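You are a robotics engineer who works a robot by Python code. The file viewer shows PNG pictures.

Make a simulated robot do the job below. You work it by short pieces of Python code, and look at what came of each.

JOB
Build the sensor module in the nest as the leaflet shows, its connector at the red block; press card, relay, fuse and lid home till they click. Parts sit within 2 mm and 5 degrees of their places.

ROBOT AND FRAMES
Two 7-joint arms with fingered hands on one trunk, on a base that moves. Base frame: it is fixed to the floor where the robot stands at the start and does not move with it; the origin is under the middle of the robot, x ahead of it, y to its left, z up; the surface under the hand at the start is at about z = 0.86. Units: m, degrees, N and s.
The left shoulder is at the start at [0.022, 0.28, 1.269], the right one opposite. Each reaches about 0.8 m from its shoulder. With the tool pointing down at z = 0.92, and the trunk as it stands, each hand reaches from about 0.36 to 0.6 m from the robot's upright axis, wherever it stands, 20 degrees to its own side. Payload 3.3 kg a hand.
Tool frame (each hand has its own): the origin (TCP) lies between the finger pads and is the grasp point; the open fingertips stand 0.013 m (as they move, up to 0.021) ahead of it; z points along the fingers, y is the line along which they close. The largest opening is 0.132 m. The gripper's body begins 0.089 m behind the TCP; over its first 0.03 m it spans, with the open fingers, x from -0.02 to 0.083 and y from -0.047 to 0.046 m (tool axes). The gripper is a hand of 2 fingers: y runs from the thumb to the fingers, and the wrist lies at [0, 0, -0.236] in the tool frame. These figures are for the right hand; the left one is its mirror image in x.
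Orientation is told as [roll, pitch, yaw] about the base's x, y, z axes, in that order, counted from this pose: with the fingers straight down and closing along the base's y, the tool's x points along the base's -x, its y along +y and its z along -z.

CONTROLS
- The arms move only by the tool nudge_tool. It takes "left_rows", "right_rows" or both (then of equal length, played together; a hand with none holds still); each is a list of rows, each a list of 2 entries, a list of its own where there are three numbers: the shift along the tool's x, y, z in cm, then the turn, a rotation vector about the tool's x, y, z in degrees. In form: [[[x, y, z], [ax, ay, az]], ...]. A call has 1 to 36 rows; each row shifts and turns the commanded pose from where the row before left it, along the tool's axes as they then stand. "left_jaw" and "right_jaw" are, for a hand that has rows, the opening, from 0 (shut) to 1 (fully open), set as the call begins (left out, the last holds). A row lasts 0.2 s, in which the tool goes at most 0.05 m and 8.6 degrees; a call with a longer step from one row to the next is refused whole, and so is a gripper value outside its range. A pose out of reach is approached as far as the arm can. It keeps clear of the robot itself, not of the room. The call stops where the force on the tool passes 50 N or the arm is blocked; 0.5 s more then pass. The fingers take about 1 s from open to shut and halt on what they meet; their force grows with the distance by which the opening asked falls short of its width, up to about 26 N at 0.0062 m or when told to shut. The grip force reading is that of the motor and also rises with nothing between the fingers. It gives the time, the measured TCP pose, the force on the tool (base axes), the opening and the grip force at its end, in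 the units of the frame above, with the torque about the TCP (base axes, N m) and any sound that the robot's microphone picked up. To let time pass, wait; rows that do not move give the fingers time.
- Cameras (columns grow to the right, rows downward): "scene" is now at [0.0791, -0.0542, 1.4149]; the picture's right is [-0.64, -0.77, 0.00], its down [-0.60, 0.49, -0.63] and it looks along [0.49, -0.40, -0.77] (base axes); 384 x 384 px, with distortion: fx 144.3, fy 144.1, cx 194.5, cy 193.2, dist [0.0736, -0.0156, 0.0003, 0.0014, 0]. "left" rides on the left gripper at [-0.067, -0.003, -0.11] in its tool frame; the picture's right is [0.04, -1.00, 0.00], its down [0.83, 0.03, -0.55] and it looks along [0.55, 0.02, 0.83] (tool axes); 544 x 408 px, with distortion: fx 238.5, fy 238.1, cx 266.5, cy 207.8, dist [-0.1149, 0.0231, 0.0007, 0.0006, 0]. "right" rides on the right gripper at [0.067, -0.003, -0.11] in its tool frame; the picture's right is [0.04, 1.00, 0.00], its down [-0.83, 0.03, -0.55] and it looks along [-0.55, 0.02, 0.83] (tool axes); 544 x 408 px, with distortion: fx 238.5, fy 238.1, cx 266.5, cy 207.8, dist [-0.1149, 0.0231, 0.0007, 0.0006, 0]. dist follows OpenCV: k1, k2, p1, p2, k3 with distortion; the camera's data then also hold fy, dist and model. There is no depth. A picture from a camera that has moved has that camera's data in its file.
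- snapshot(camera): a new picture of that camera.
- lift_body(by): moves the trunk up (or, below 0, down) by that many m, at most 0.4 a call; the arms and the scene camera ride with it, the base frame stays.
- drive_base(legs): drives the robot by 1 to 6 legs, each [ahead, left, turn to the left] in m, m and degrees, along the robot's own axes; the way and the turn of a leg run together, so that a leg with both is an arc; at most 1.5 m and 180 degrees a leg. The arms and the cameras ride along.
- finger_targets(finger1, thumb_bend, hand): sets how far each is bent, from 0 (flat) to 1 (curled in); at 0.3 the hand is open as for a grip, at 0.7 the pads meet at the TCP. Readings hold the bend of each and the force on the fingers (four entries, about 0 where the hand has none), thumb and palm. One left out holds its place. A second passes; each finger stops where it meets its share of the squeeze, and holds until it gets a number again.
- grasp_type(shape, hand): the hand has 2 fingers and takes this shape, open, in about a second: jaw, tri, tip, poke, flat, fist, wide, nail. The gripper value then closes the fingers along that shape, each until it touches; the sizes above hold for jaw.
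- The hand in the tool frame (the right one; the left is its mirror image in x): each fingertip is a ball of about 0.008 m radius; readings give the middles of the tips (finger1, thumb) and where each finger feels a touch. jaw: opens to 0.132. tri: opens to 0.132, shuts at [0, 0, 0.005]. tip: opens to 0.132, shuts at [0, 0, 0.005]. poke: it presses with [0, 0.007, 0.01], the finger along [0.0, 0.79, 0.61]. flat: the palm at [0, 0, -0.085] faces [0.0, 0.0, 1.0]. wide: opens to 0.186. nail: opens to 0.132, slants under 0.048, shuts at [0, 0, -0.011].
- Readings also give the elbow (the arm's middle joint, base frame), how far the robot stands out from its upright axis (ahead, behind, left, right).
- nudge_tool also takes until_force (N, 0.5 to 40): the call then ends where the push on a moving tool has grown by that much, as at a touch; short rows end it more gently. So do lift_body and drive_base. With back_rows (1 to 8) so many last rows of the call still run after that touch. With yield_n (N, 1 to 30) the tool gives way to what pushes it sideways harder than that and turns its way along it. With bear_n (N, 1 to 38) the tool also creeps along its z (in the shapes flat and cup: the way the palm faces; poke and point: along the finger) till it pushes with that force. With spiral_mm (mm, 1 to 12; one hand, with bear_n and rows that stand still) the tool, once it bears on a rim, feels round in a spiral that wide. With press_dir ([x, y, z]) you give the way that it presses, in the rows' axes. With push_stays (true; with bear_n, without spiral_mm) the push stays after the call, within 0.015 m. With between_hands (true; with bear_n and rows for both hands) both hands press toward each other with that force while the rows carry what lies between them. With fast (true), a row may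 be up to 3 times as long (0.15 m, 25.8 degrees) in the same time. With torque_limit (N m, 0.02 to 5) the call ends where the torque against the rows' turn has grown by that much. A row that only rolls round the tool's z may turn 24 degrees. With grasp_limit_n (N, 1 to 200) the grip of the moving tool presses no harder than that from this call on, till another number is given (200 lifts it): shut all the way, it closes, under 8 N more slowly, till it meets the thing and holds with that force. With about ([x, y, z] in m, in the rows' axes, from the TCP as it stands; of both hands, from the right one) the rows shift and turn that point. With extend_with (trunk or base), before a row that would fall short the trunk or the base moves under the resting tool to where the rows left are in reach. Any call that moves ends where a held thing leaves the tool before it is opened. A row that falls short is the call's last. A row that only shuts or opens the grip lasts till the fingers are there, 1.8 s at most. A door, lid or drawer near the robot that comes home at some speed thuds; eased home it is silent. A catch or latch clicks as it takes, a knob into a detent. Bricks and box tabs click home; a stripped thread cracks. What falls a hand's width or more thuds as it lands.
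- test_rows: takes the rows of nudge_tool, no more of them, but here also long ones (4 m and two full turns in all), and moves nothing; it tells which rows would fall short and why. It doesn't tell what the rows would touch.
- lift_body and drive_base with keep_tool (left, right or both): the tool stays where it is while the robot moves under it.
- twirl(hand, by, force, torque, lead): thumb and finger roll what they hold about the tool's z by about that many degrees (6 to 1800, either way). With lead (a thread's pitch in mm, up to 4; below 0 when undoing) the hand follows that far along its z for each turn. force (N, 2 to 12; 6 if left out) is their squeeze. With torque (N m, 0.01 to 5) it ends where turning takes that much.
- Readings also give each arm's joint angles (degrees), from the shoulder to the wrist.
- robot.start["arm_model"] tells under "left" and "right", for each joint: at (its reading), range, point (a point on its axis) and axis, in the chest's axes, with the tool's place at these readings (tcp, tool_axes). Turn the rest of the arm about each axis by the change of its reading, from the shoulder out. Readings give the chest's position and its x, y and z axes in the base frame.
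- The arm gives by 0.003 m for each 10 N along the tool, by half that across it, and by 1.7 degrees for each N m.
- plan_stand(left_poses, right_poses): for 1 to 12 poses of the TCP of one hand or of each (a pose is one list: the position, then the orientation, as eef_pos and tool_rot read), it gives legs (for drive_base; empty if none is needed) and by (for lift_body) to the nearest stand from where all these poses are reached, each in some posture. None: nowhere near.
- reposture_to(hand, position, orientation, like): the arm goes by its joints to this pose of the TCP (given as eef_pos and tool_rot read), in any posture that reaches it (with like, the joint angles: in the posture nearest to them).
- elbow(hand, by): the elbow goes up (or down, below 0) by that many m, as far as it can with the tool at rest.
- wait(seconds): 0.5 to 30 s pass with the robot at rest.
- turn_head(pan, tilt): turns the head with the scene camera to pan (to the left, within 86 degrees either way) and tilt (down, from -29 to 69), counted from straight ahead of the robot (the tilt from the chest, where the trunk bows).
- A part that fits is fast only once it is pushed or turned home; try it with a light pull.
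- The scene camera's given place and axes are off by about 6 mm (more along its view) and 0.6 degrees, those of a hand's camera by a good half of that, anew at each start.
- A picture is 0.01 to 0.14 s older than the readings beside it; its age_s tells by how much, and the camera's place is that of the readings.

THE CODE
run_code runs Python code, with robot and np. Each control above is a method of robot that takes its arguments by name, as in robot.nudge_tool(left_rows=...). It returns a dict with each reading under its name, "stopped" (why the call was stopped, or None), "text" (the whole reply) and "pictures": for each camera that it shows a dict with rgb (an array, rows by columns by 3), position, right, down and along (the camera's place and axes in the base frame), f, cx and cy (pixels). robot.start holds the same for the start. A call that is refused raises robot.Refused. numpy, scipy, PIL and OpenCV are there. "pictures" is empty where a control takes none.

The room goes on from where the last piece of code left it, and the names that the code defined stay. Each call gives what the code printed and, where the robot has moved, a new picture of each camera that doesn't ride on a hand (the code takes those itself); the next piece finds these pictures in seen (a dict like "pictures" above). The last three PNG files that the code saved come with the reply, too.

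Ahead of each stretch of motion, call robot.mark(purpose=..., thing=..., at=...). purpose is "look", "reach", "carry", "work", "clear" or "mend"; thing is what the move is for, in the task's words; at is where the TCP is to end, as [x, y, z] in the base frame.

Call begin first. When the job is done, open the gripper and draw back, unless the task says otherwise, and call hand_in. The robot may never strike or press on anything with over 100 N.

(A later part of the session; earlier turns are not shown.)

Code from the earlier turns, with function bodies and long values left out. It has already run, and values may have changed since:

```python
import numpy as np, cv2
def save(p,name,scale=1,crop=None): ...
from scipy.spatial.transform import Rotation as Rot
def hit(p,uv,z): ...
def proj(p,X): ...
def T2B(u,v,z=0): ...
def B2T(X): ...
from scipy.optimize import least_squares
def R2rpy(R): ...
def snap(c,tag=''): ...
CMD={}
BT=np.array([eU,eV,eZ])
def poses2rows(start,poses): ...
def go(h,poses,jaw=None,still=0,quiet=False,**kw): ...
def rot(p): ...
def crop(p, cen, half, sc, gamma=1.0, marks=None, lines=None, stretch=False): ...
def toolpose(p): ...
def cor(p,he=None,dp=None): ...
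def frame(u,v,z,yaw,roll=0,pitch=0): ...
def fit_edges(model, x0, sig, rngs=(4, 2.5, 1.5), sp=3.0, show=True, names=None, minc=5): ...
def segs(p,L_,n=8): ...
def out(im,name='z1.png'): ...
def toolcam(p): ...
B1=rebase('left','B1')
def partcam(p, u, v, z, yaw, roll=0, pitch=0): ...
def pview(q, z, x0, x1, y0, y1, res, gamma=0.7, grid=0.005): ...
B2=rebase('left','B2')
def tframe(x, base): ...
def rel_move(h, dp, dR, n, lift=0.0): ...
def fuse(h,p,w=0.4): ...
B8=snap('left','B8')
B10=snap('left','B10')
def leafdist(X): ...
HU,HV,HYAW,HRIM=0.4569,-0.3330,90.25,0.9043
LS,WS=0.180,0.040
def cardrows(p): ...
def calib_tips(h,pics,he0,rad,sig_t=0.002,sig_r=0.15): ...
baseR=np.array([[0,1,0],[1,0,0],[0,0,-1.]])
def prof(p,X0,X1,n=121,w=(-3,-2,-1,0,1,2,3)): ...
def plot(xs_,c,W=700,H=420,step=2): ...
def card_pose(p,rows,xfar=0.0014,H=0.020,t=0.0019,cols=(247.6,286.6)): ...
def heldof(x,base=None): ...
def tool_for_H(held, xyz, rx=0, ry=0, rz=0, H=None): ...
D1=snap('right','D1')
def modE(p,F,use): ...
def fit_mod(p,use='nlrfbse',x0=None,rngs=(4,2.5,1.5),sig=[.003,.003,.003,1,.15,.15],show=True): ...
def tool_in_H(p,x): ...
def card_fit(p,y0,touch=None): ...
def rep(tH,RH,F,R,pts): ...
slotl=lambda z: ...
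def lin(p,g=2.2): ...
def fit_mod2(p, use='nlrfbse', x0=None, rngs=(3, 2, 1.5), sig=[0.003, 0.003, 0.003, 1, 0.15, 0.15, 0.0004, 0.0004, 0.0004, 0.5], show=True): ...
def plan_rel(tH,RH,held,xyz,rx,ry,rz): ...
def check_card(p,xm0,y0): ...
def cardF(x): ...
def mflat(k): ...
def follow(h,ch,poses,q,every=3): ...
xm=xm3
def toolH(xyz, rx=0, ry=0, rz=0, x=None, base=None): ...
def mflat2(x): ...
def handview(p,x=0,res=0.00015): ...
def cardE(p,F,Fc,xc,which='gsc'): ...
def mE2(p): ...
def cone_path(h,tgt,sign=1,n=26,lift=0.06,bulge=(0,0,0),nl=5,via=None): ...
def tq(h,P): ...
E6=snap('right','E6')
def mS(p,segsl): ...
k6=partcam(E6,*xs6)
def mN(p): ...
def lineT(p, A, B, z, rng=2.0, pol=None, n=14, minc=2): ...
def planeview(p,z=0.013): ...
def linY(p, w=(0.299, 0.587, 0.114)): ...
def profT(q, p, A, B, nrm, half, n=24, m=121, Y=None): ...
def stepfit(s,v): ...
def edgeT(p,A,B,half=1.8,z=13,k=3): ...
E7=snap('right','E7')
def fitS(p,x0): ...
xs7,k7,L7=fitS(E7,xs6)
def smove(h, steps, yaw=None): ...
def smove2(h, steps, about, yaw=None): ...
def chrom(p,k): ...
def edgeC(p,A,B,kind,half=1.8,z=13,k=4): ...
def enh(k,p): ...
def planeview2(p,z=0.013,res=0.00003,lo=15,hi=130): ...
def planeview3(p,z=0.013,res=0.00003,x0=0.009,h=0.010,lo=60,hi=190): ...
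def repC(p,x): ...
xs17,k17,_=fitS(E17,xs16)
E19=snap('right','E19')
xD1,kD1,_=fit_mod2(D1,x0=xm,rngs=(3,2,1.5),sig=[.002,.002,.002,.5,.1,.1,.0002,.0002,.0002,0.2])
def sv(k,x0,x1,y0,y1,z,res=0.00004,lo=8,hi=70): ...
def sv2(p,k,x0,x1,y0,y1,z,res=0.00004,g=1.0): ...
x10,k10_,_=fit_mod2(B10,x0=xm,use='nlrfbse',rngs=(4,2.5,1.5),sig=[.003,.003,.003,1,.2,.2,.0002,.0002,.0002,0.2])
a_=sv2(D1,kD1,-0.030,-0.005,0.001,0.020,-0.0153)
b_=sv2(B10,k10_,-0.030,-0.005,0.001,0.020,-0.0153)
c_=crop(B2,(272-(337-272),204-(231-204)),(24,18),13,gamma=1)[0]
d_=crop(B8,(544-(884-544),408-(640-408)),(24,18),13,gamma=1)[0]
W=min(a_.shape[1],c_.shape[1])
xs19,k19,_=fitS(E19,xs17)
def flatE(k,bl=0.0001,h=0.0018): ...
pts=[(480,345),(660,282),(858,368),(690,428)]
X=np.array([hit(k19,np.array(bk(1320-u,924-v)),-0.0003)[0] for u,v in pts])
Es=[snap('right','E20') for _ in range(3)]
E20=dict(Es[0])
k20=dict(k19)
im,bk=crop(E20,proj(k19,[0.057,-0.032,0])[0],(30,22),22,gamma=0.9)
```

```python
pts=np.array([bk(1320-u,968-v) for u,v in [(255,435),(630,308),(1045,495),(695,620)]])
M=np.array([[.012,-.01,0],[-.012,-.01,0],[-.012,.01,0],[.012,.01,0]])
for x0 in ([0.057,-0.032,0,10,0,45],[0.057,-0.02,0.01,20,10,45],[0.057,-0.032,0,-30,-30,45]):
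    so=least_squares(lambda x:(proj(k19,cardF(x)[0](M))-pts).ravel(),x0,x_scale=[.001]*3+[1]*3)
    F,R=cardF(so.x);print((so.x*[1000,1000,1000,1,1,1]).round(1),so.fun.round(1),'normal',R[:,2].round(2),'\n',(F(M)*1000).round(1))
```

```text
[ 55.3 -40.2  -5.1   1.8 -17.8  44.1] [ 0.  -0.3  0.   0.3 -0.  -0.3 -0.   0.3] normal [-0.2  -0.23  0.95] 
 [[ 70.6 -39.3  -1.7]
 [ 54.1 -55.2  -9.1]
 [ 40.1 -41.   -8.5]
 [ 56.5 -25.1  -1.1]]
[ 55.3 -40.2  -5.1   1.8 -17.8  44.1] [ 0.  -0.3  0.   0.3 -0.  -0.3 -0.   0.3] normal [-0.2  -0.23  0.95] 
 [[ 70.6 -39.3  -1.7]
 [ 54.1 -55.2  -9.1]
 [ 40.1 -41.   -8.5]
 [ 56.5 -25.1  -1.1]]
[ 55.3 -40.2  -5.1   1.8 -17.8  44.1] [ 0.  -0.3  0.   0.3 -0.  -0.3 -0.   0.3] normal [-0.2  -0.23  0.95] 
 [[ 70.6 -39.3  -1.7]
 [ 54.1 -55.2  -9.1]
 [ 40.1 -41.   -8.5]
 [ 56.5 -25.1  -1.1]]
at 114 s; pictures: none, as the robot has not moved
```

```python
fuse('right',E20,w=0.5)
tgt=[0.490,-0.497,0.945,0,0,44]
for bulge in [(-0.02,0,0.03),(-0.03,0.03,0.04)]:
    P=cone_path('right',tgt,1,n=30,lift=0,nl=0,bulge=bulge)
    print(tq('right',P),max(np.linalg.norm(r_[1]) for r_ in poses2rows(CMD['right'],P)))
    HPr=np.array([[0,0.034,0.013],[0,-0.034,0.013],[0.01,0.062,-0.042],[-0.01,0.062,-0.042],[0.01,-0.064,-0.042],[-0.01,-0.064,-0.042],[0.085,0.025,-0.095],[0.085,-0.025,-0.095],[0.085,0,-0.13],[-0.02,0.046,-0.09],[-0.02,-0.046,-0.09],[-0.02,0.046,-0.12],[-0.02,-0.046,-0.12]])
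    for i in range(0,30,2):
        W=P[i][0]+HPr@P[i][1].T;j=W[:,2].argmin();print(i,B2T(P[i][0]).round(3),'z',B2T(P[i][1][:,2]).round(2),'low',B2T(W[j]).round(3),'leaf %.3f'%min(leafdist(w) for w in W))
```

```text
act [0.4475, -0.4929, 0.9001, 0.0886, 82.6633, 169.8682] diff [0.2, -0.3, 0.3, 0.3, 0.1, 0.3]
every row is in reach 7.8576118668460575
0 [ 0.447 -0.493  0.901] z [ 0.98 -0.15 -0.12] low [ 0.364 -0.434  0.891] leaf 0.077
2 [ 0.446 -0.493  0.91 ] z [ 1.    0.   -0.06] low [ 0.355 -0.452  0.887] leaf 0.085
4 [ 0.445 -0.494  0.92 ] z [ 0.98  0.19 -0.02] low [ 0.349 -0.476  0.886] leaf 0.093
6 [ 0.444 -0.494  0.928] z [ 0.93  0.37 -0.02] low [ 0.386 -0.464  0.887] leaf 0.100
8 [ 0.444 -0.494  0.936] z [ 0.84  0.54 -0.05] low [ 0.385 -0.485  0.888] leaf 0.105
10 [ 0.445 -0.494  0.943] z [ 0.73  0.68 -0.12] low [ 0.389 -0.505  0.891] leaf 0.108
12 [ 0.446 -0.495  0.949] z [ 0.59  0.78 -0.22] low [ 0.397 -0.526  0.898] leaf 0.109
14 [ 0.449 -0.495  0.953] z [ 0.45  0.83 -0.34] low [ 0.41  -0.544  0.907] leaf 0.108
16 [ 0.452 -0.495  0.955] z [ 0.31  0.83 -0.47] low [ 0.427 -0.558  0.918] leaf 0.105
18 [ 0.457 -0.496  0.956] z [ 0.18  0.78 -0.6 ] low [ 0.453 -0.505  0.921] leaf 0.100
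20 [ 0.462 -0.496  0.956] z [ 0.08  0.68 -0.73] low [ 0.463 -0.512  0.923] leaf 0.093
22 [ 0.468 -0.496  0.954] z [ 0.    0.54 -0.84] low [ 0.474 -0.517  0.925] leaf 0.084
24 [ 0.475 -0.496  0.952] z [-0.04  0.37 -0.93] low [ 0.487 -0.521  0.927] leaf 0.075
26 [ 0.483 -0.497  0.948] z [-0.04  0.19 -0.98] low [ 0.5   -0.522  0.93 ] leaf 0.065
28 [ 0.489 -0.497  0.945] z [-0.01  0.02 -1.  ] low [ 0.512 -0.522  0.932] leaf 0.057
every row is in reach 7.8576118668460575
0 [ 0.447 -0.492  0.902] z [ 0.98 -0.15 -0.12] low [ 0.363 -0.433  0.891] leaf 0.077
2 [ 0.444 -0.487  0.912] z [ 1.    0.   -0.06] low [ 0.352 -0.445  0.889] leaf 0.088
4 [ 0.441 -0.481  0.924] z [ 0.98  0.19 -0.02] low [ 0.345 -0.463  0.89 ] leaf 0.099
6 [ 0.438 -0.475  0.935] z [ 0.93  0.37 -0.02] low [ 0.38  -0.446  0.893] leaf 0.108
8 [ 0.436 -0.471  0.944] z [ 0.84  0.54 -0.05] low [ 0.377 -0.461  0.895] leaf 0.116
10 [ 0.436 -0.467  0.952] z [ 0.73  0.68 -0.12] low [ 0.38  -0.478  0.9  ] leaf 0.121
12 [ 0.436 -0.465  0.958] z [ 0.59  0.78 -0.22] low [ 0.387 -0.496  0.907] leaf 0.123
14 [ 0.439 -0.465  0.963] z [ 0.45  0.83 -0.34] low [ 0.4   -0.514  0.917] leaf 0.122
16 [ 0.443 -0.466  0.965] z [ 0.31  0.83 -0.47] low [ 0.417 -0.529  0.927] leaf 0.119
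18 [ 0.448 -0.469  0.965] z [ 0.18  0.78 -0.6 ] low [ 0.444 -0.478  0.93 ] leaf 0.112
20 [ 0.454 -0.472  0.963] z [ 0.08  0.68 -0.73] low [ 0.455 -0.488  0.931] leaf 0.103
22 [ 0.462 -0.477  0.96 ] z [ 0.    0.54 -0.84] low [ 0.468 -0.499  0.931] leaf 0.093
24 [ 0.471 -0.483  0.956] z [-0.04  0.37 -0.93] low [ 0.483 -0.508  0.932] leaf 0.081
26 [ 0.48  -0.49   0.951] z [-0.04  0.19 -0.98] low [ 0.498 -0.516  0.932] leaf 0.068
28 [ 0.489 -0.496  0.946] z [-0.01  0.02 -1.  ] low [ 0.512 -0.521  0.932] leaf 0.057
at 114 s; pictures: scene
```

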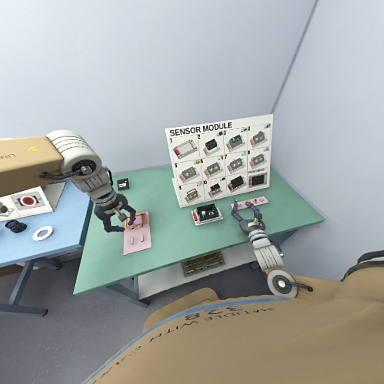

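```python
P=cone_path('right',tgt,1,n=30,lift=0,nl=0,bulge=(-0.02,0,0.045))
robot.mark(purpose='mend',thing='card',at=T2B(*tgt[:3]).tolist())
r=go('right',P,still=1)
F1=snap('right','F1')
save(rot(F1),'z1.png',2)
out(crop(F1,proj(cor(F1),T2B(0.495,-0.497,0.865))[0],(60,45),11,gamma=0.8)[0],'z2.png')
```

```text
t=120.9 stop=None
 right T[ 0.4902 -0.4967  0.9446] rpy[ 0.2 -0.1 43.8] F[ 0.2 -0.9  0.4] M[-0.01 -0.01 -0.01] w=0.0340 g=0.0 q=[ 103.   45. -117.   85.  -72.   10.    1.]
  right joints allow a turn about the tool's z of: [170.0, -180.0]
  cmd [ 0.49  -0.497  0.945 -0.     0.    44.   ]
at 121 s; pictures: scene, z1.png, z2.png
```

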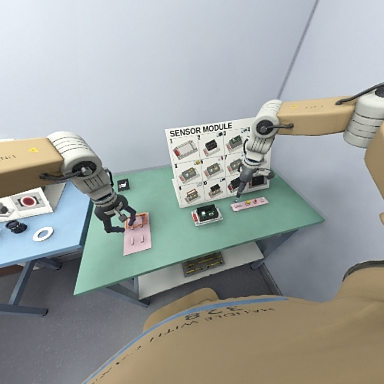

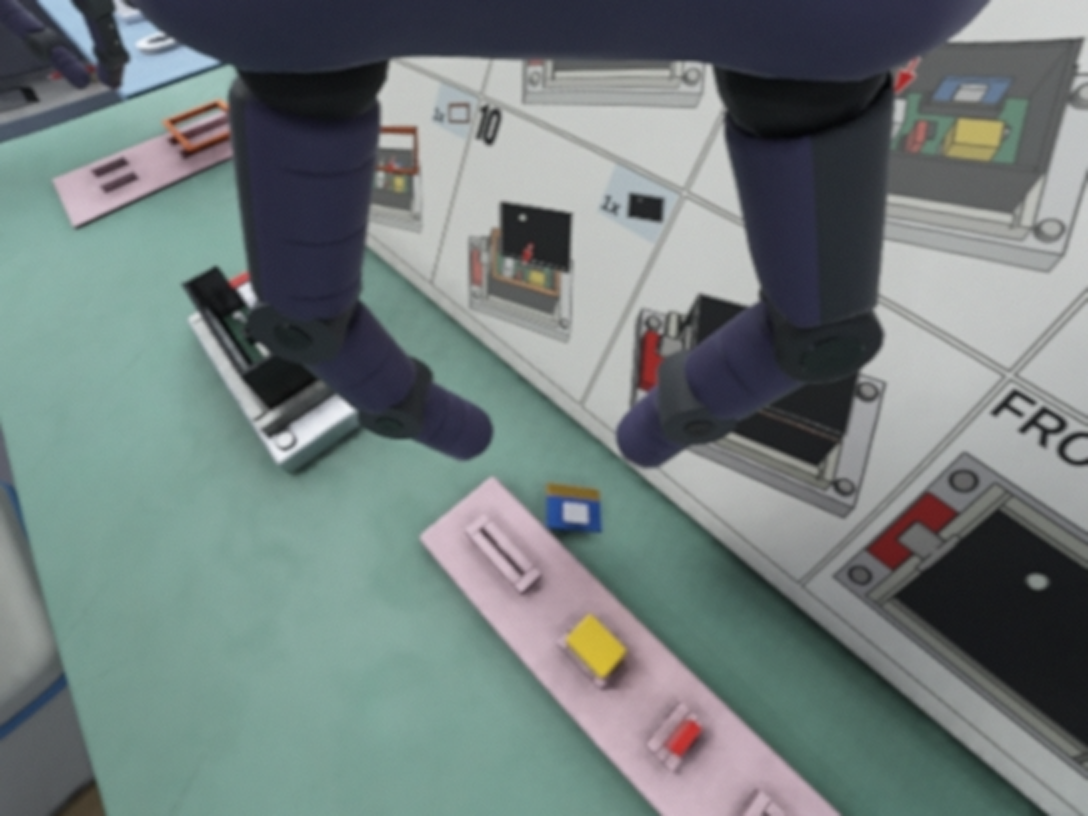

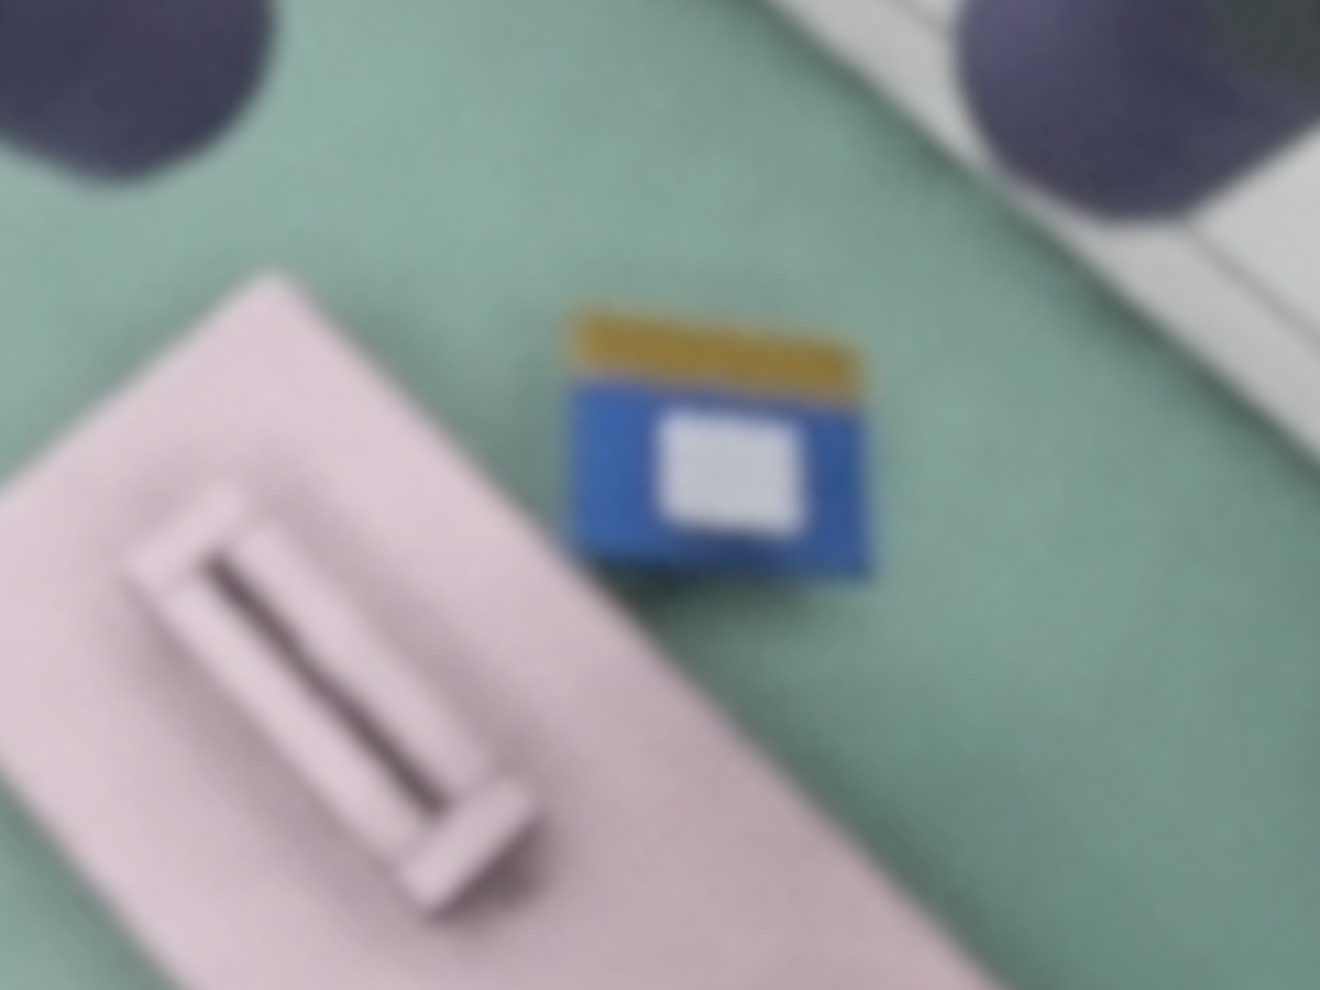

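```python
a,b=LS/2,WS/2
def fitS2(p,x0,E,sig=[.002,.002,.001,1,.2,.2]):
    x=fit_edges(lambda x:[(p,frame(*x)(A),frame(*x)(B)) for A,B in E],[*x0[:4],0,0],sig,names='u v z yaw r p'.split(),minc=3);return x,partcam(p,*x)
ES=[([a,b,0],[-0.04,b,0]),([a,-b,0],[0.062,-b,0]),([0.048,-b,0],[-0.06,-b,0]),([a,b,0],[a,-b,0])]
xsF,kF=fitS2(F1,[0.4665,-0.5538,0.8665,90.2],ES)
def flat2(ks):
    def m(x):
        F,_=cardF(x);E=[]
        for k in ks:
            a=0.012;b=0.010;c=0.005+x[6];y0=-0.0008-x[6];y1=0.0072+x[6];h=x[7]
            E+=[(k,F([a,-b,0]),F([-a,-b,0])),(k,F([-a,-b,0]),F([-a,b,0])),(k,F([a,-0.004,0]),F([-a,-0.004,0])),(k,F([a,-b,0]),F([a,b,0])),
                (k,F([c,y0,h]),F([-c,y0,h])),(k,F([c,y0,h]),F([c,y1,h])),(k,F([-c,y0,h]),F([-c,y1,h])),(k,F([c,y1,h]),F([-c,y1,h]))]
            if k is kF:E+=[(k,F([-0.003,b,-0.0012]),F([-a,b,-0.0012]))]
        return E
    return m
m=flat2([kF,k20])
xf=fit_edges(m,[0.056,-0.0345,-0.0005,3,-13,44,0.0001,0.002],[.003,.003,.003,8,8,5,.0002,.0005],rngs=(3,2,1.5),names='x y z rx ry rz bl h'.split(),minc=2,sp=1.5)
ims=[crop(p,proj(k,xf[:3])[0],(26,22),12,gamma=0.8,lines=segs(k,[(e[1],e[2]) for e in m(xf) if e[0] is k]))[0] for p,k in ((F1,kF),(E20,k20))]
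out(np.hstack(ims),'z1.png');F,Rf=cardF(xf);print((F(M)*1000).round(1))
out(pview(kF,-0.0005,0.02,0.10,-0.075,0.01,0.0001,gamma=0.8),'z2.png')
```

```text
fit u=0.4667(0.0001) v=-0.5524(0.0003) z=0.8650(0.0005) yaw=90.1984(0.0865) r=-0.0105(0.3863) p=0.1471(0.3896) medres 0.04 n=105
fit x=0.0558(0.0001) y=-0.0359(0.0001) z=-0.0028(0.0001) rx=1.4943(0.8628) ry=-18.3800(0.5210) rz=45.4693(0.7261) bl=0.0005(0.0001) h=0.0019(0.0002) medres 0.18 n=155
[[ 70.9 -34.7   0.7]
 [ 55.  -51.   -6.8]
 [ 40.6 -37.1  -6.3]
 [ 56.6 -20.8   1.2]]
at 121 s; pictures: z1.png, z2.png
```

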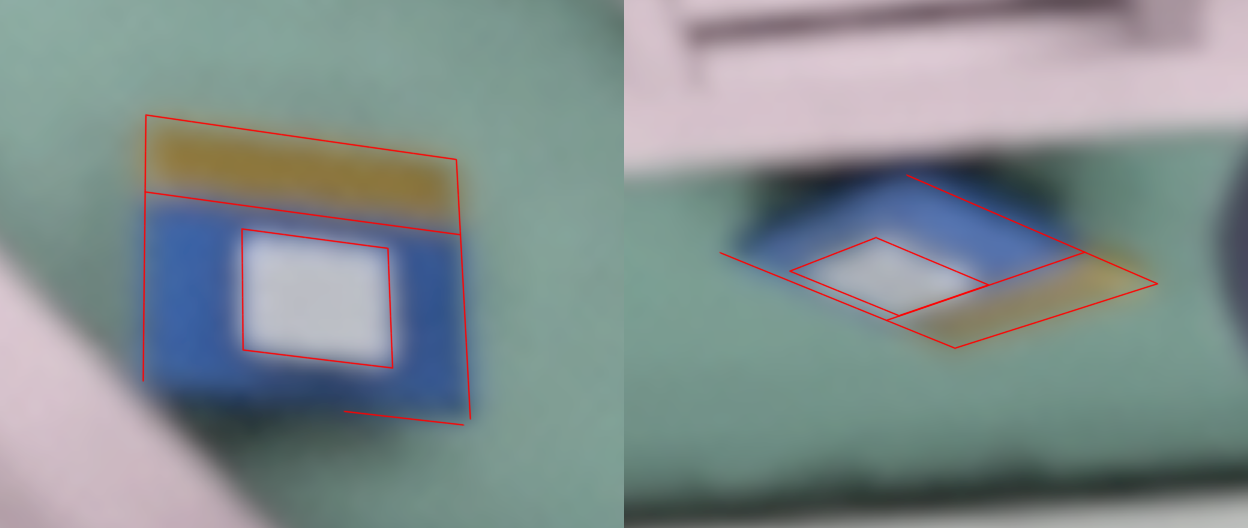

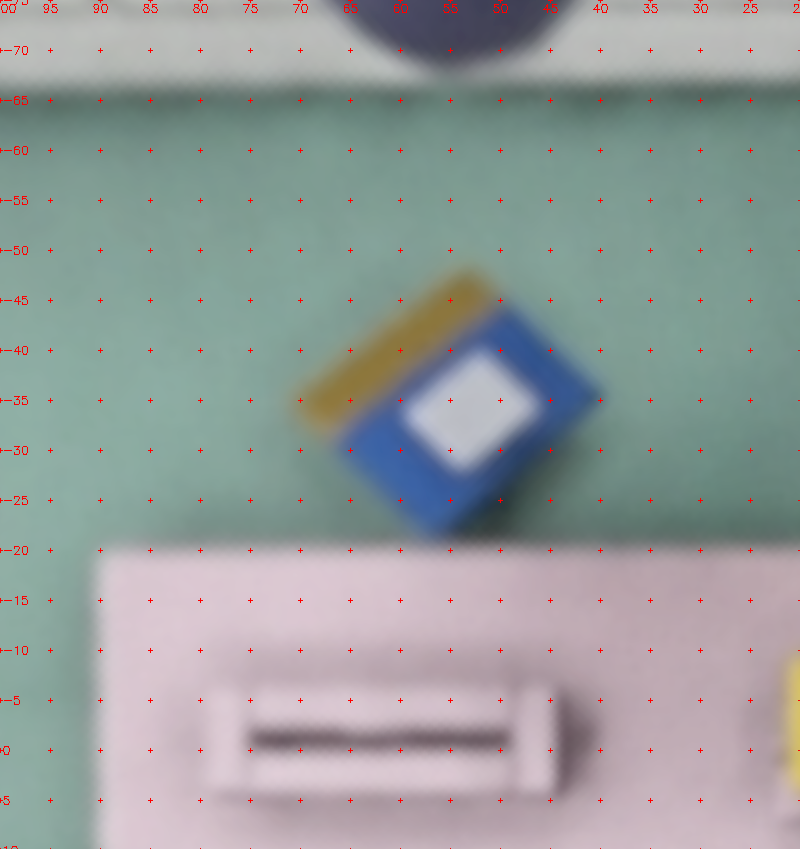

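```python
tF,RF=tool_in_H(F1,xsF)
def to_frame(tH,RH,t2,R2): return RH.T@(t2-tH),RH.T@R2
fuse('right',F1,w=0.5)
Rw=Rf@baseR.T;tw=xf[:3]+Rf@np.array([0.0024,0.003,0.013+0.009])
dp,dR=to_frame(tF,RF,tw,Rw)
P=rel_move('right',dp,dR,8)
print(B2T(P[-1][0]),R2rpy(BT@P[-1][1]),tq('right',P))
W=P[-1][0]+P[-1][1]@np.array([0,0,0.009])+(HPr*[1,0.8,1])@P[-1][1].T;print('leaf',min(leafdist(w) for w in W))
robot.mark(purpose='mend',thing='card',at=P[-1][0].tolist())
r=go('right',P,jaw=0.0125/0.132,still=1)
print(r['right_fingertips'])
F2=snap('right','F2')
out(crop(F2,proj(toolcam(F2),[0,0,0.02])[0],(60,45),11,gamma=0.7)[0],'z2.png')
save(rot(F2),'z1.png',2)
```

```text
act [0.49, -0.497, 0.945, 0.1021, -0.0637, 43.9038] diff [-0.0, -0.0, -0.0, 0.1, -0.1, -0.1]
[ 0.50429044 -0.50115939  0.88352886] [18.17329892  1.61141983 46.22198473] every row is in reach
leaf 0.0033887783135702993
t=123.7 stop=None
 right T[ 0.503  -0.5014  0.8838] rpy[18.1  1.7 46.4] F[-0.4 -0.3 -0.8] M[-0.   -0.03 -0.02] w=0.0121 g=0.1 q=[  87.   22. -141.   31.  -65.   57.  -25.]
  right joints allow a turn about the tool's z of: [200.0, -160.0]
  cmd [ 0.5043 -0.5012  0.8835 18.1733  1.6114 46.222 ]
[[0.0005, 0.0139, 0.0051], [0.0003, -0.0145, 0.0056]]
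at 124 s; pictures: scene, z2.png, z1.png
```

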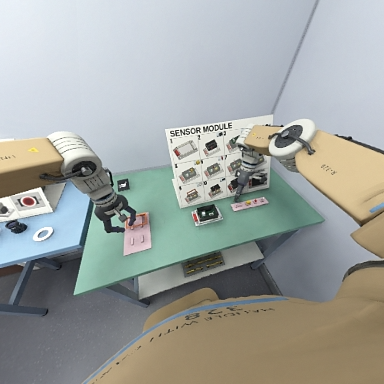

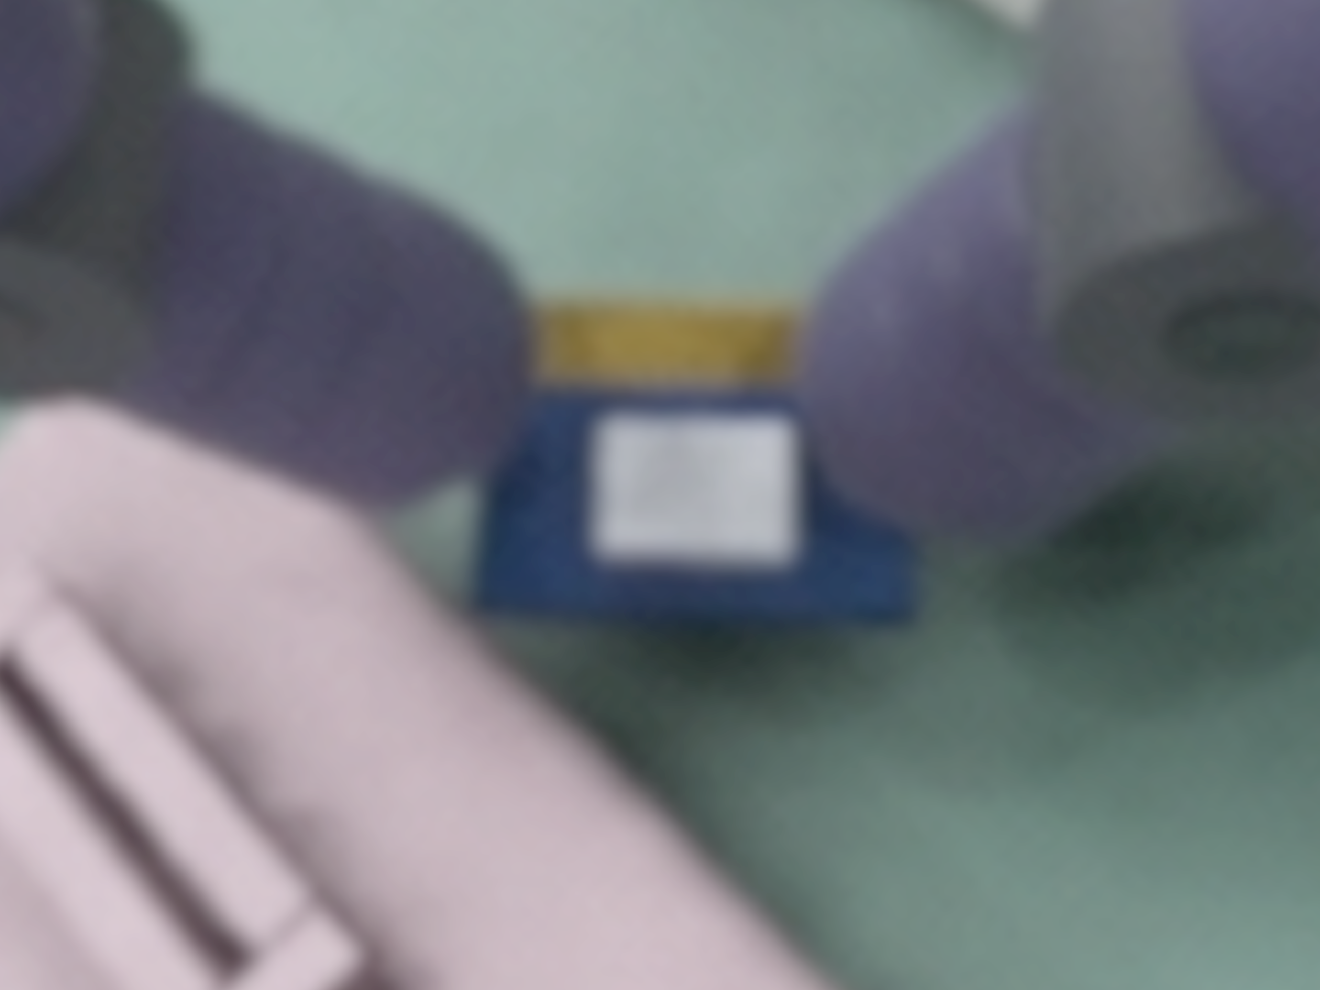

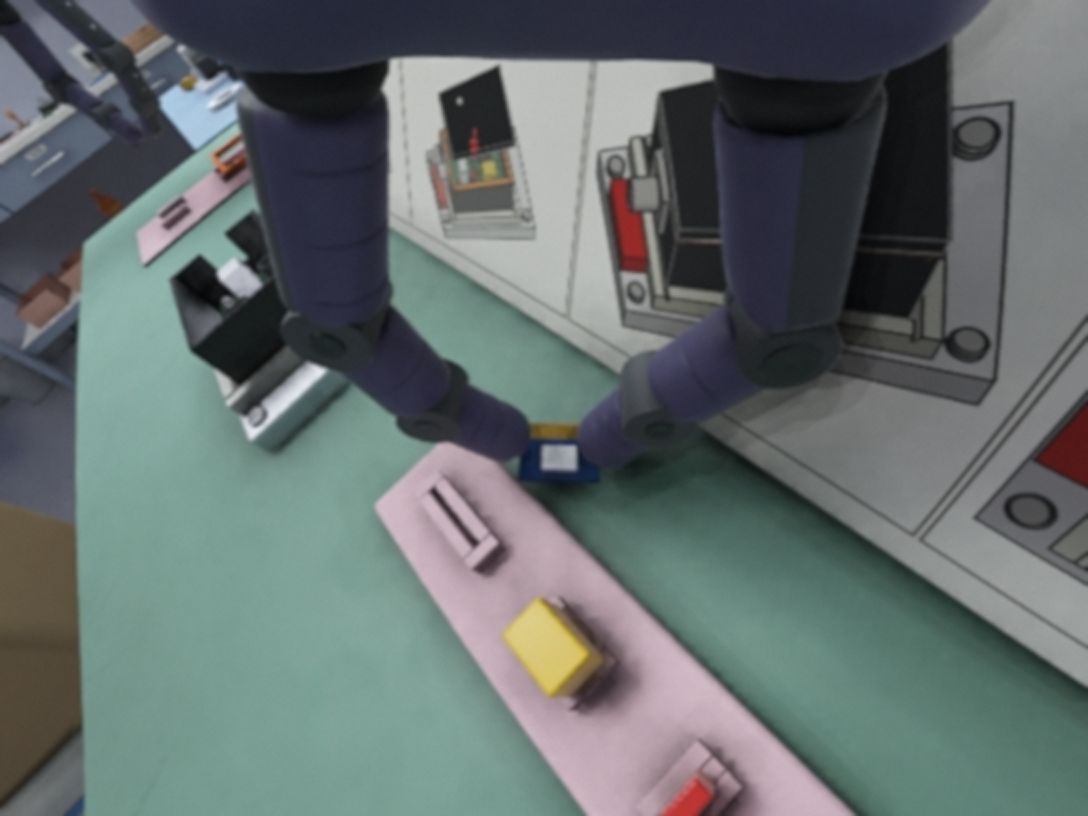

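```python
xsF2,kF2=fitS2(F2,xsF,[([a,b,0],[0.0,b,0]),([0.052,-b,0],[-0.03,-b,0]),([a,b,0],[a,-0.016,0])])
def flat3(ks):
    def m(x):
        F,_=cardF(x);E=[]
        for k in ks:
            a=0.012+x[8];b=0.010+x[8];c=0.005+x[6];y0=-0.0008-x[6];y1=0.0072+x[6];h=x[7]
            E+=[(k,F([c,y0,h]),F([-c,y0,h])),(k,F([c,y0,h]),F([c,y1,h])),(k,F([-c,y0,h]),F([-c,y1,h]))]
            if k is kF2:E+=[(k,F([0.007,-b,0]),F([-0.006,-b,0])),(k,F([0.007,-0.004,0]),F([-0.006,-0.004,0])),(k,F([a,0.002,0]),F([a,b,0])),(k,F([-a,0.006,0]),F([-a,b,0]))]
            else:E+=[(k,F([a,-b,0]),F([-a,-b,0])),(k,F([-a,-b,0]),F([-a,b,0])),(k,F([a,-0.004,0]),F([-a,-0.004,0])),(k,F([a,-b,0]),F([a,b,0]))]
        return E
    return m
m=flat3([kF,k20,kF2])
xf2=fit_edges(m,np.r_[xf,0],[.002,.002,.002,5,5,3,.0002,.0003,.0002],rngs=(3,2,1.5),names='x y z rx ry rz bl h bl2'.split(),minc=2,sp=1.5)
out(crop(F2,proj(kF2,xf2[:3])[0],(30,24),18,gamma=0.7,lines=segs(kF2,[(e[1],e[2]) for e in m(xf2) if e[0] is kF2]))[0],'z1.png')
tF,RF=tool_in_H(F2,xsF2);F,Rf=cardF(xf2);print((F(M)*1000).round(1))
print('card in tool',((F(M)-tF)@RF*1000).round(1),np.degrees(Rot.from_matrix(baseR.T@RF.T@Rf).as_euler('xyz')).round(1))
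t,R=toolpose(F2);an=np.linspace(0,6.3,24)
for c,rr,hw in (([0,-0.045,-0.041],0.0095,0.0105),([0,-0.026,-0.015],0.008,0.0095),([0,-0.037,-0.10],0.012,0.022)):
    W=np.array([[sx*hw,c[1]+rr*np.cos(q_),c[2]+0.009+rr*np.sin(q_)] for q_ in an for sx in (-1,1)]);print(min(leafdist(t+R@w) for w in W))
```

```text
fit u=0.4654(0.0000) v=-0.5512(0.0005) z=0.8644(0.0003) yaw=90.1872(0.0993) r=-0.0251(0.3767) p=0.1084(0.3347) medres 0.05 n=96
fit x=0.0556(0.0001) y=-0.0358(0.0001) z=-0.0028(0.0001) rx=0.5893(0.8896) ry=-18.3419(0.5444) rz=45.9334(0.6464) bl=0.0005(0.0001) h=0.0019(0.0002) bl2=-0.0000(0.0001) medres 0.17 n=187
[[ 70.7 -34.5   0.9]
 [ 54.8 -50.9  -6.7]
 [ 40.4 -37.   -6.5]
 [ 56.3 -20.7   1.1]]
card in tool [[-13.4  10.3  21.8]
 [-13.6 -13.7  21.8]
 [  6.4 -13.8  22.2]
 [  6.6  10.2  22.2]] [-1.  -0.   0.4]
0.0005045739172911982
0.007597420951495328
0.017400943518664502
at 124 s; pictures: z1.png
```

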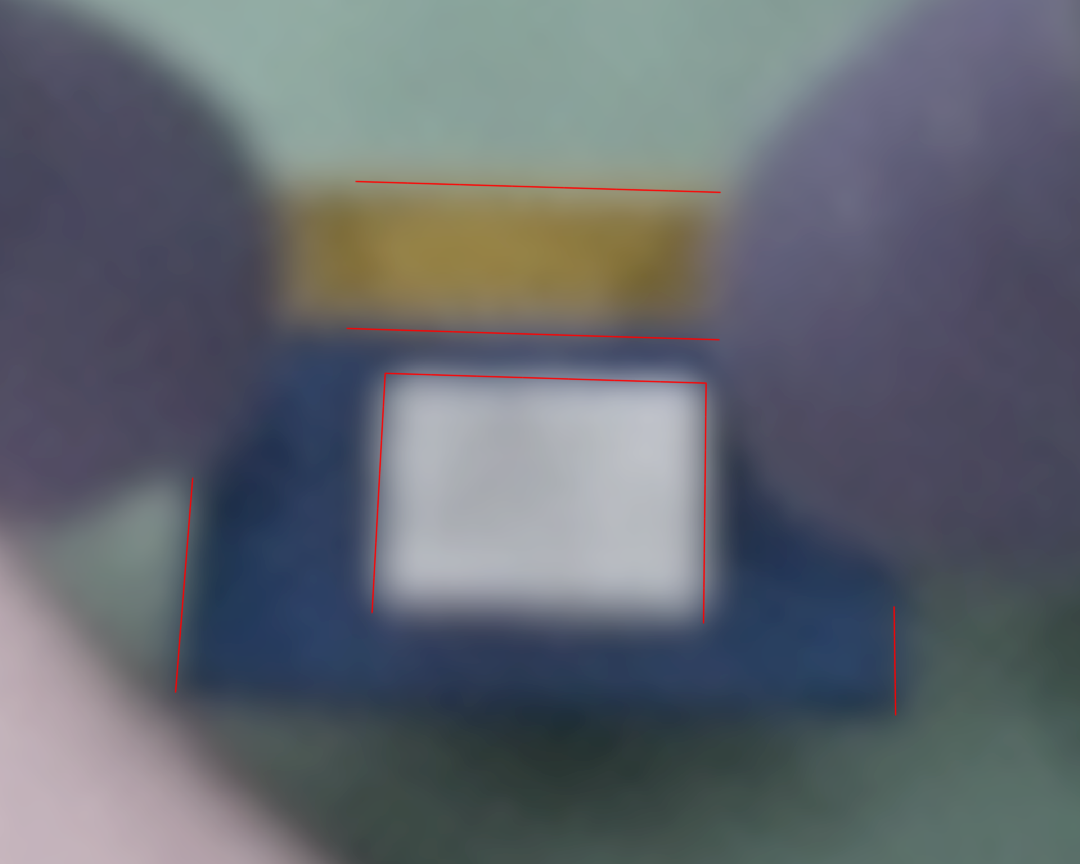

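```python
fuse('right',F2,w=0.5)
def tmove(h,steps,about=(0,0,0)):
    # cumulative steps [dx,dy,dz mm, rx,ry,rz deg] in the present tool axes, about a tool point
    p,R=CMD[h];c=np.array(about,float);o=[]
    for s in steps:
        s=np.r_[s,np.zeros(6-len(s))];dR=Rot.from_rotvec(np.radians(s[3:])).as_matrix();o.append((p+R@(c-dR@c+s[:3]/1000),R@dR))
    return o
st=[[0.1,0.3,1.5,0,-2,0],[0.3,0.6,3.8,0,-4.5,0],[0.4,0.6,5.8,0,-6,0],[0.4,0.6,7.0,0,-6,0],[0.4,0.6,7.8,0,-6,0],[0.4,0.6,8.5,0,-6,0],[0.4,0.6,9.2,0,-6,0],[0.4,0.6,9.9,0,-6,0]]
P=tmove('right',st,about=(0,0,0.014))
print(min(leafdist(P[-1][0]+P[-1][1]@np.array([sx*0.0105,-0.045+0.0095*np.cos(q_),-0.041+0.0095*np.sin(q_)])) for q_ in an for sx in (-1,1)),tq('right',P))
robot.mark(purpose='mend',thing='card',at=P[-1][0].tolist())
r=go('right',P,until_force=1.8)
print(r['right_fingertips'],r['right_finger forces'],r.get('right_touch'))
F3=snap('right','F3')
out(crop(F3,proj(toolcam(F3),[0,0,0.02])[0],(60,45),11,gamma=0.7)[0],'z2.png')
xsF3,kF3=fitS2(F3,xsF2,[([a,b,0],[0.0,b,0]),([0.048,-b,0],[-0.03,-b,0]),([a,b,0],[a,-0.008,0])])
tF,RF=tool_in_H(F3,xsF3);print('card in tool',((F(M)-tF)@RF*1000).round(1))
```

```text
act [0.5036, -0.5012, 0.8835, 18.168, 1.6657, 46.2732] diff [-0.7, -0.1, -0.1, -0.0, 0.1, 0.1]
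0.003965073658344081 every row is in reach
t=125.1 stop=stopped in row 4 (right hand): the force on the tool changed by as much as was asked; the commanded pose now lies on the row's line, as far along as the tool got
 right T[ 0.5009 -0.5014  0.8786] rpy[18.3 -3.6 44.7] F[ 0.2 -0.1 -0.2] M[ 0.02 -0.01  0.02] w=0.0121 g=0.1 q=[  87.   32. -124.   39.  -69.   42.  -29.]
  right joints allow a turn about the tool's z of: [220.0, -160.0]
  stopped in row 4 (right hand): the force on the tool changed by as much as was asked; the commanded pose now lies on the row's line, as far along as the tool got
  cmd [ 0.5009 -0.5014  0.8786 18.3    -3.6    44.7   ]
[[0.0005, 0.0139, 0.0051], [0.0003, -0.0145, 0.0056]] [0.0, 0.0, 0.1, 0.0, 0.0, 0.0] None
fit u=0.4664(0.0000) v=-0.5514(0.0005) z=0.8648(0.0003) yaw=90.0800(0.0829) r=-0.1109(0.4158) p=-0.0575(0.3022) medres 0.05 n=94
card in tool [[-14.    9.4  19. ]
 [-14.1 -14.6  19. ]
 [  5.9 -14.7  17.5]
 [  6.    9.3  17.5]]
at 125 s; pictures: scene, z2.png
```

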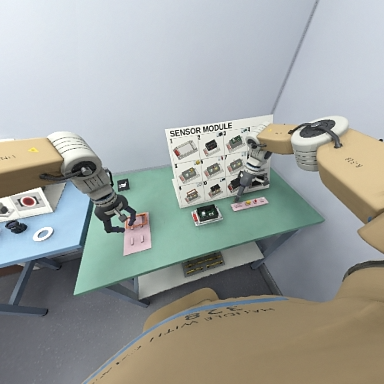

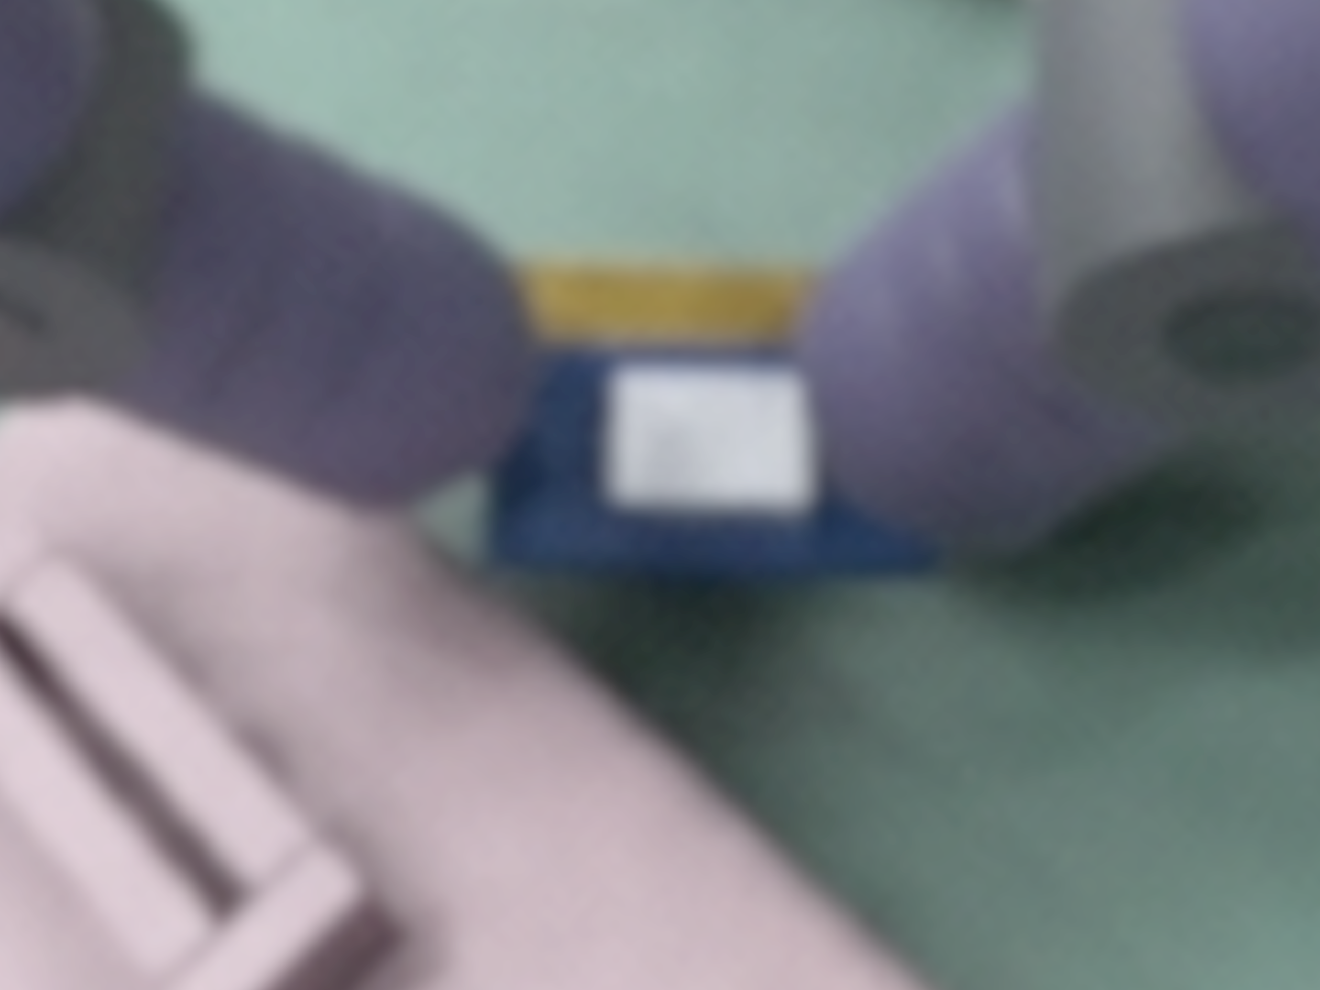

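```python
fuse('right',F3,w=0.35)
P=tmove('right',[[0.4,-0.2,1.8],[0.6,-0.2,3.2]])
r=go('right',P,still=5,bear_n=2)
print(r['right_fingertips'],r['right_finger forces'],r.get('right_touch'))
F4=snap('right','F4')
out(crop(F4,proj(toolcam(F4),[0,0,0.02])[0],(60,45),11,gamma=0.7)[0],'z2.png')
xsF4,kF4=fitS2(F4,xsF3,[([a,b,0],[0.0,b,0]),([0.044,-b,0],[-0.03,-b,0]),([a,b,0],[a,-0.004,0])])
tF,RF=tool_in_H(F4,xsF4);print('card in tool',((F(M)-tF)@RF*1000).round(1))
```

```text
act [0.5008, -0.5015, 0.879, 18.2984, -3.6109, 44.683] diff [-0.1, -0.1, 0.4, -0.0, -0.0, -0.0]
t=127.1 stop=None
 right T[ 0.5002 -0.5022  0.8789] rpy[18.3 -3.6 44.7] F[-0.2  0.5  2.3] M[-0.01  0.01 -0.02] w=0.0133 g=0.2 q=[  86.   32. -123.   39.  -69.   42.  -28.]
  left_mean force: [0.21, 0.19, -0.23]
  right_mean force: [0.24, -0.36, 2.89]
  right_touch: [None, [0.0051, -0.0154, 0.0136]]
  right joints allow a turn about the tool's z of: [220.0, -160.0]
  cmd [ 0.5002 -0.5022  0.8789 18.3    -3.6    44.7   ]
[[0.0005, 0.0139, 0.0051], [-0.0001, -0.0144, 0.0045]] [0.0, 0.0, 0.0, 0.0, 2.0, 0.1] [None, [0.0051, -0.0154, 0.0136]]
fit u=0.4650(0.0000) v=-0.5524(0.0005) z=0.8654(0.0003) yaw=90.1355(0.0828) r=-0.0519(0.3895) p=-0.1053(0.3134) medres 0.06 n=92
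card in tool [[-14.6   8.8  17.5]
 [-14.7 -15.2  17.6]
 [  5.3 -15.3  16.1]
 [  5.4   8.7  16. ]]
at 127 s; pictures: scene, z2.png
```

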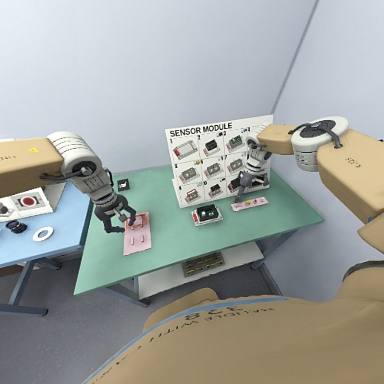

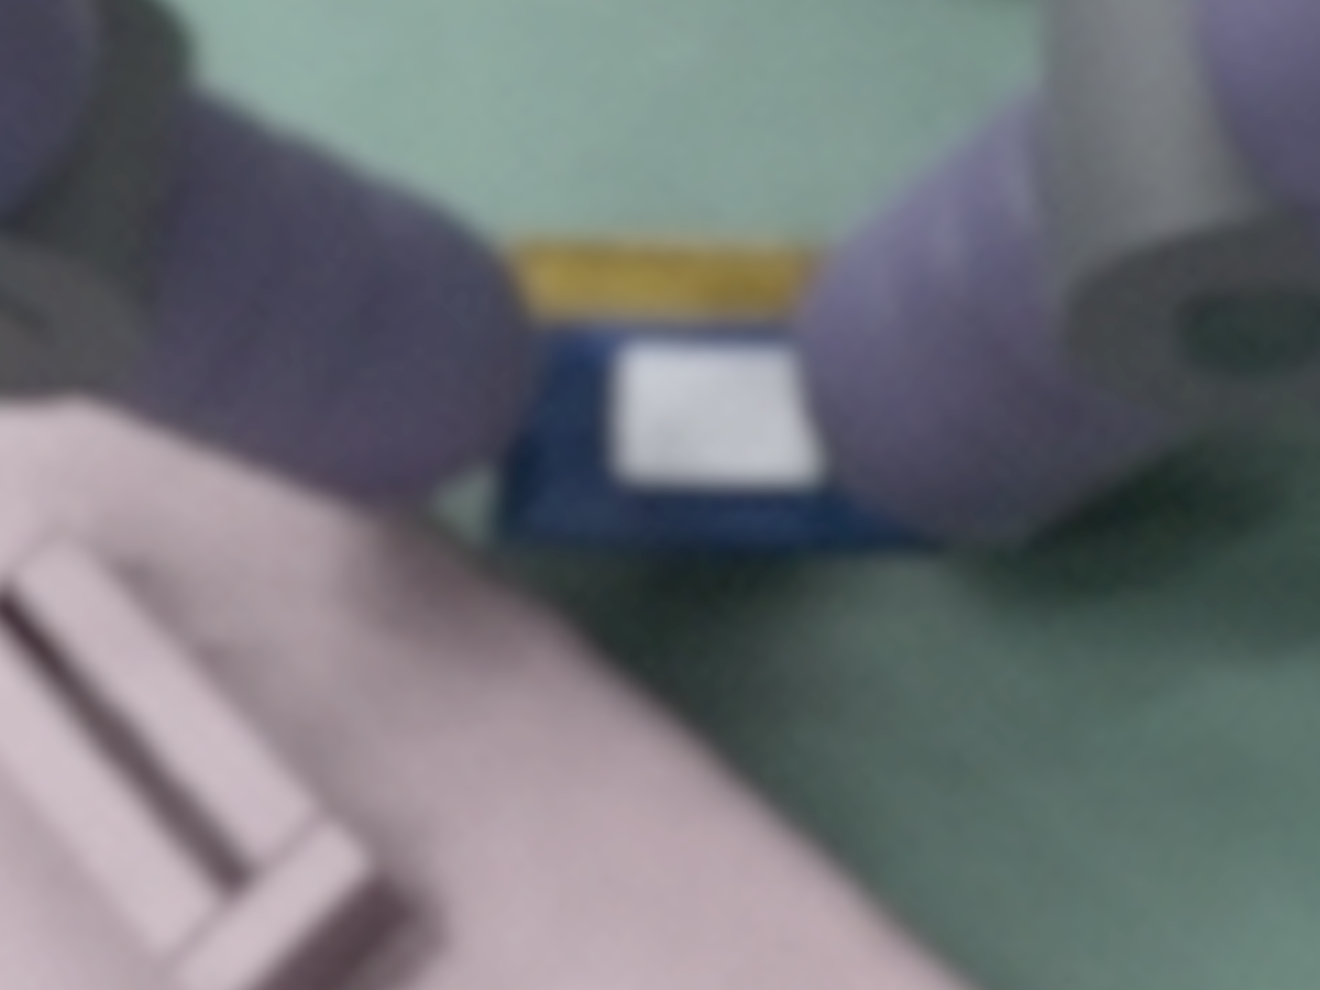

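```python
for k,p in ((k6,E6),(k7,E7),(k19,E20)):
    s,v=profT(k,p,np.array([-0.085,0.020,-0.004]),np.array([-0.06,0.020,-0.004]),[0,0,1],0.008,m=17,Y=p['rgb'][...,0].astype(float)-p['rgb'][...,1]);print(v.round())
    s,v=profT(k,p,np.array([-0.085,0.020,-0.004]),np.array([-0.06,0.020,-0.004]),[0,0,1],0.008,m=17);print((v**(1/2.2)*255).round())
print(s*1000-4)
tc=toolcam(F4)
def mT(tc):
    def m(x):
        F_,_=tframe(x,baseR);a=0.012;b=0.010;c=0.005+x[6];y0=-0.0008-x[6];y1=0.0072+x[6];h=0.0019
        return [(tc,F_([c,y0,h]),F_([-c+.001,y0,h])),(tc,F_([c,y0,h]),F_([c,y1,h])),(tc,F_([c,y1,h]),F_([-c,y1,h])),(tc,F_([0.009,-b,0]),F_([-0.005,-b,0])),(tc,F_([0.008,-0.004,0]),F_([-0.004,-0.004,0])),(tc,F_([a,0.005,0]),F_([a,b,0]))]
    return m
for z0 in (0.014,0.0168):
    y4=fit_edges(mT(tc),[-0.0046+(0.0168-z0)*0.56,-0.0032,z0,4,0,0,0.0003],[.002,.001,.002,2,2,2,.0002],names='x y z rx ry rz bl'.split(),minc=2,sp=1.2)
print(xsF,xsF2,xsF3,xsF4,sep='\n')
for p,x in ((F2,xsF2),(F3,xsF3),(F4,xsF4)):print(B2T(toolpose(p)[0]).round(4),B2T(p['tcp']).round(4),(tool_in_H(p,x)[0]*1000).round(1))
```

```text
[-28. -27. -25. -23. -20. -15.  -9.  -3.   2.   5.   9.  11.  14.  16.  18.  19.  19.]
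[ 89.  85.  81.  78.  75.  73.  71.  72.  73.  76.  84. 101. 125. 150. 168. 179. 182.]
[-29. -28. -27. -25. -22. -16.  -9.  -0.   6.   9.  11.  12.  15.  17.  19.  19.  19.]
[ 95.  91.  85.  79.  75.  69.  68.  73.  81.  85.  90. 104. 130. 156. 173. 180. 179.]
[-30. -29. -28. -26. -22. -17. -10.  -2.   4.   8.  10.  13.  15.  18.  19.  19.  18.]
[ 99.  94.  89.  85.  80.  74.  72.  75.  80.  84.  90. 106. 132. 161. 180. 186. 185.]
[-12. -11. -10.  -9.  -8.  -7.  -6.  -5.  -4.  -3.  -2.  -1.   0.   1.   2.   3.   4.]
fit x=-0.0062(0.0017) y=-0.0029(0.0003) z=0.0189(0.0030) rx=6.0475(1.4897) ry=-0.8367(2.7331) rz=0.5197(1.5852) bl=0.0004(0.0001) medres 0.09 n=64
fit x=-0.0064(0.0015) y=-0.0029(0.0002) z=0.0192(0.0027) rx=5.9153(1.3507) ry=-0.8192(2.7377) rz=0.4727(1.5813) bl=0.0004(0.0001) medres 0.09 n=64
[ 0.46668892 -0.55241126  0.86504709 90.19843617 -0.01050503  0.14706148]
[ 0.4654337  -0.55118418  0.86436022 90.18722795 -0.0250838   0.10838641]
[ 0.46643485 -0.55141066  0.86476832 90.07996953 -0.11086168 -0.05745584]
[ 0.46501265 -0.55242205  0.86540048 90.13545898 -0.05186972 -0.1052554 ]
[ 0.5028 -0.5012  0.883 ] [ 0.503  -0.5014  0.8838] [ 49.8 -37.5  18.7]
[ 0.5007 -0.5017  0.8799] [ 0.5009 -0.5014  0.8786] [ 49.6 -34.3  15.1]
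[ 0.4981 -0.5023  0.8794] [ 0.5002 -0.5022  0.8789] [ 50.  -33.2  13.9]
at 127 s; pictures: none, as the robot has not moved
```

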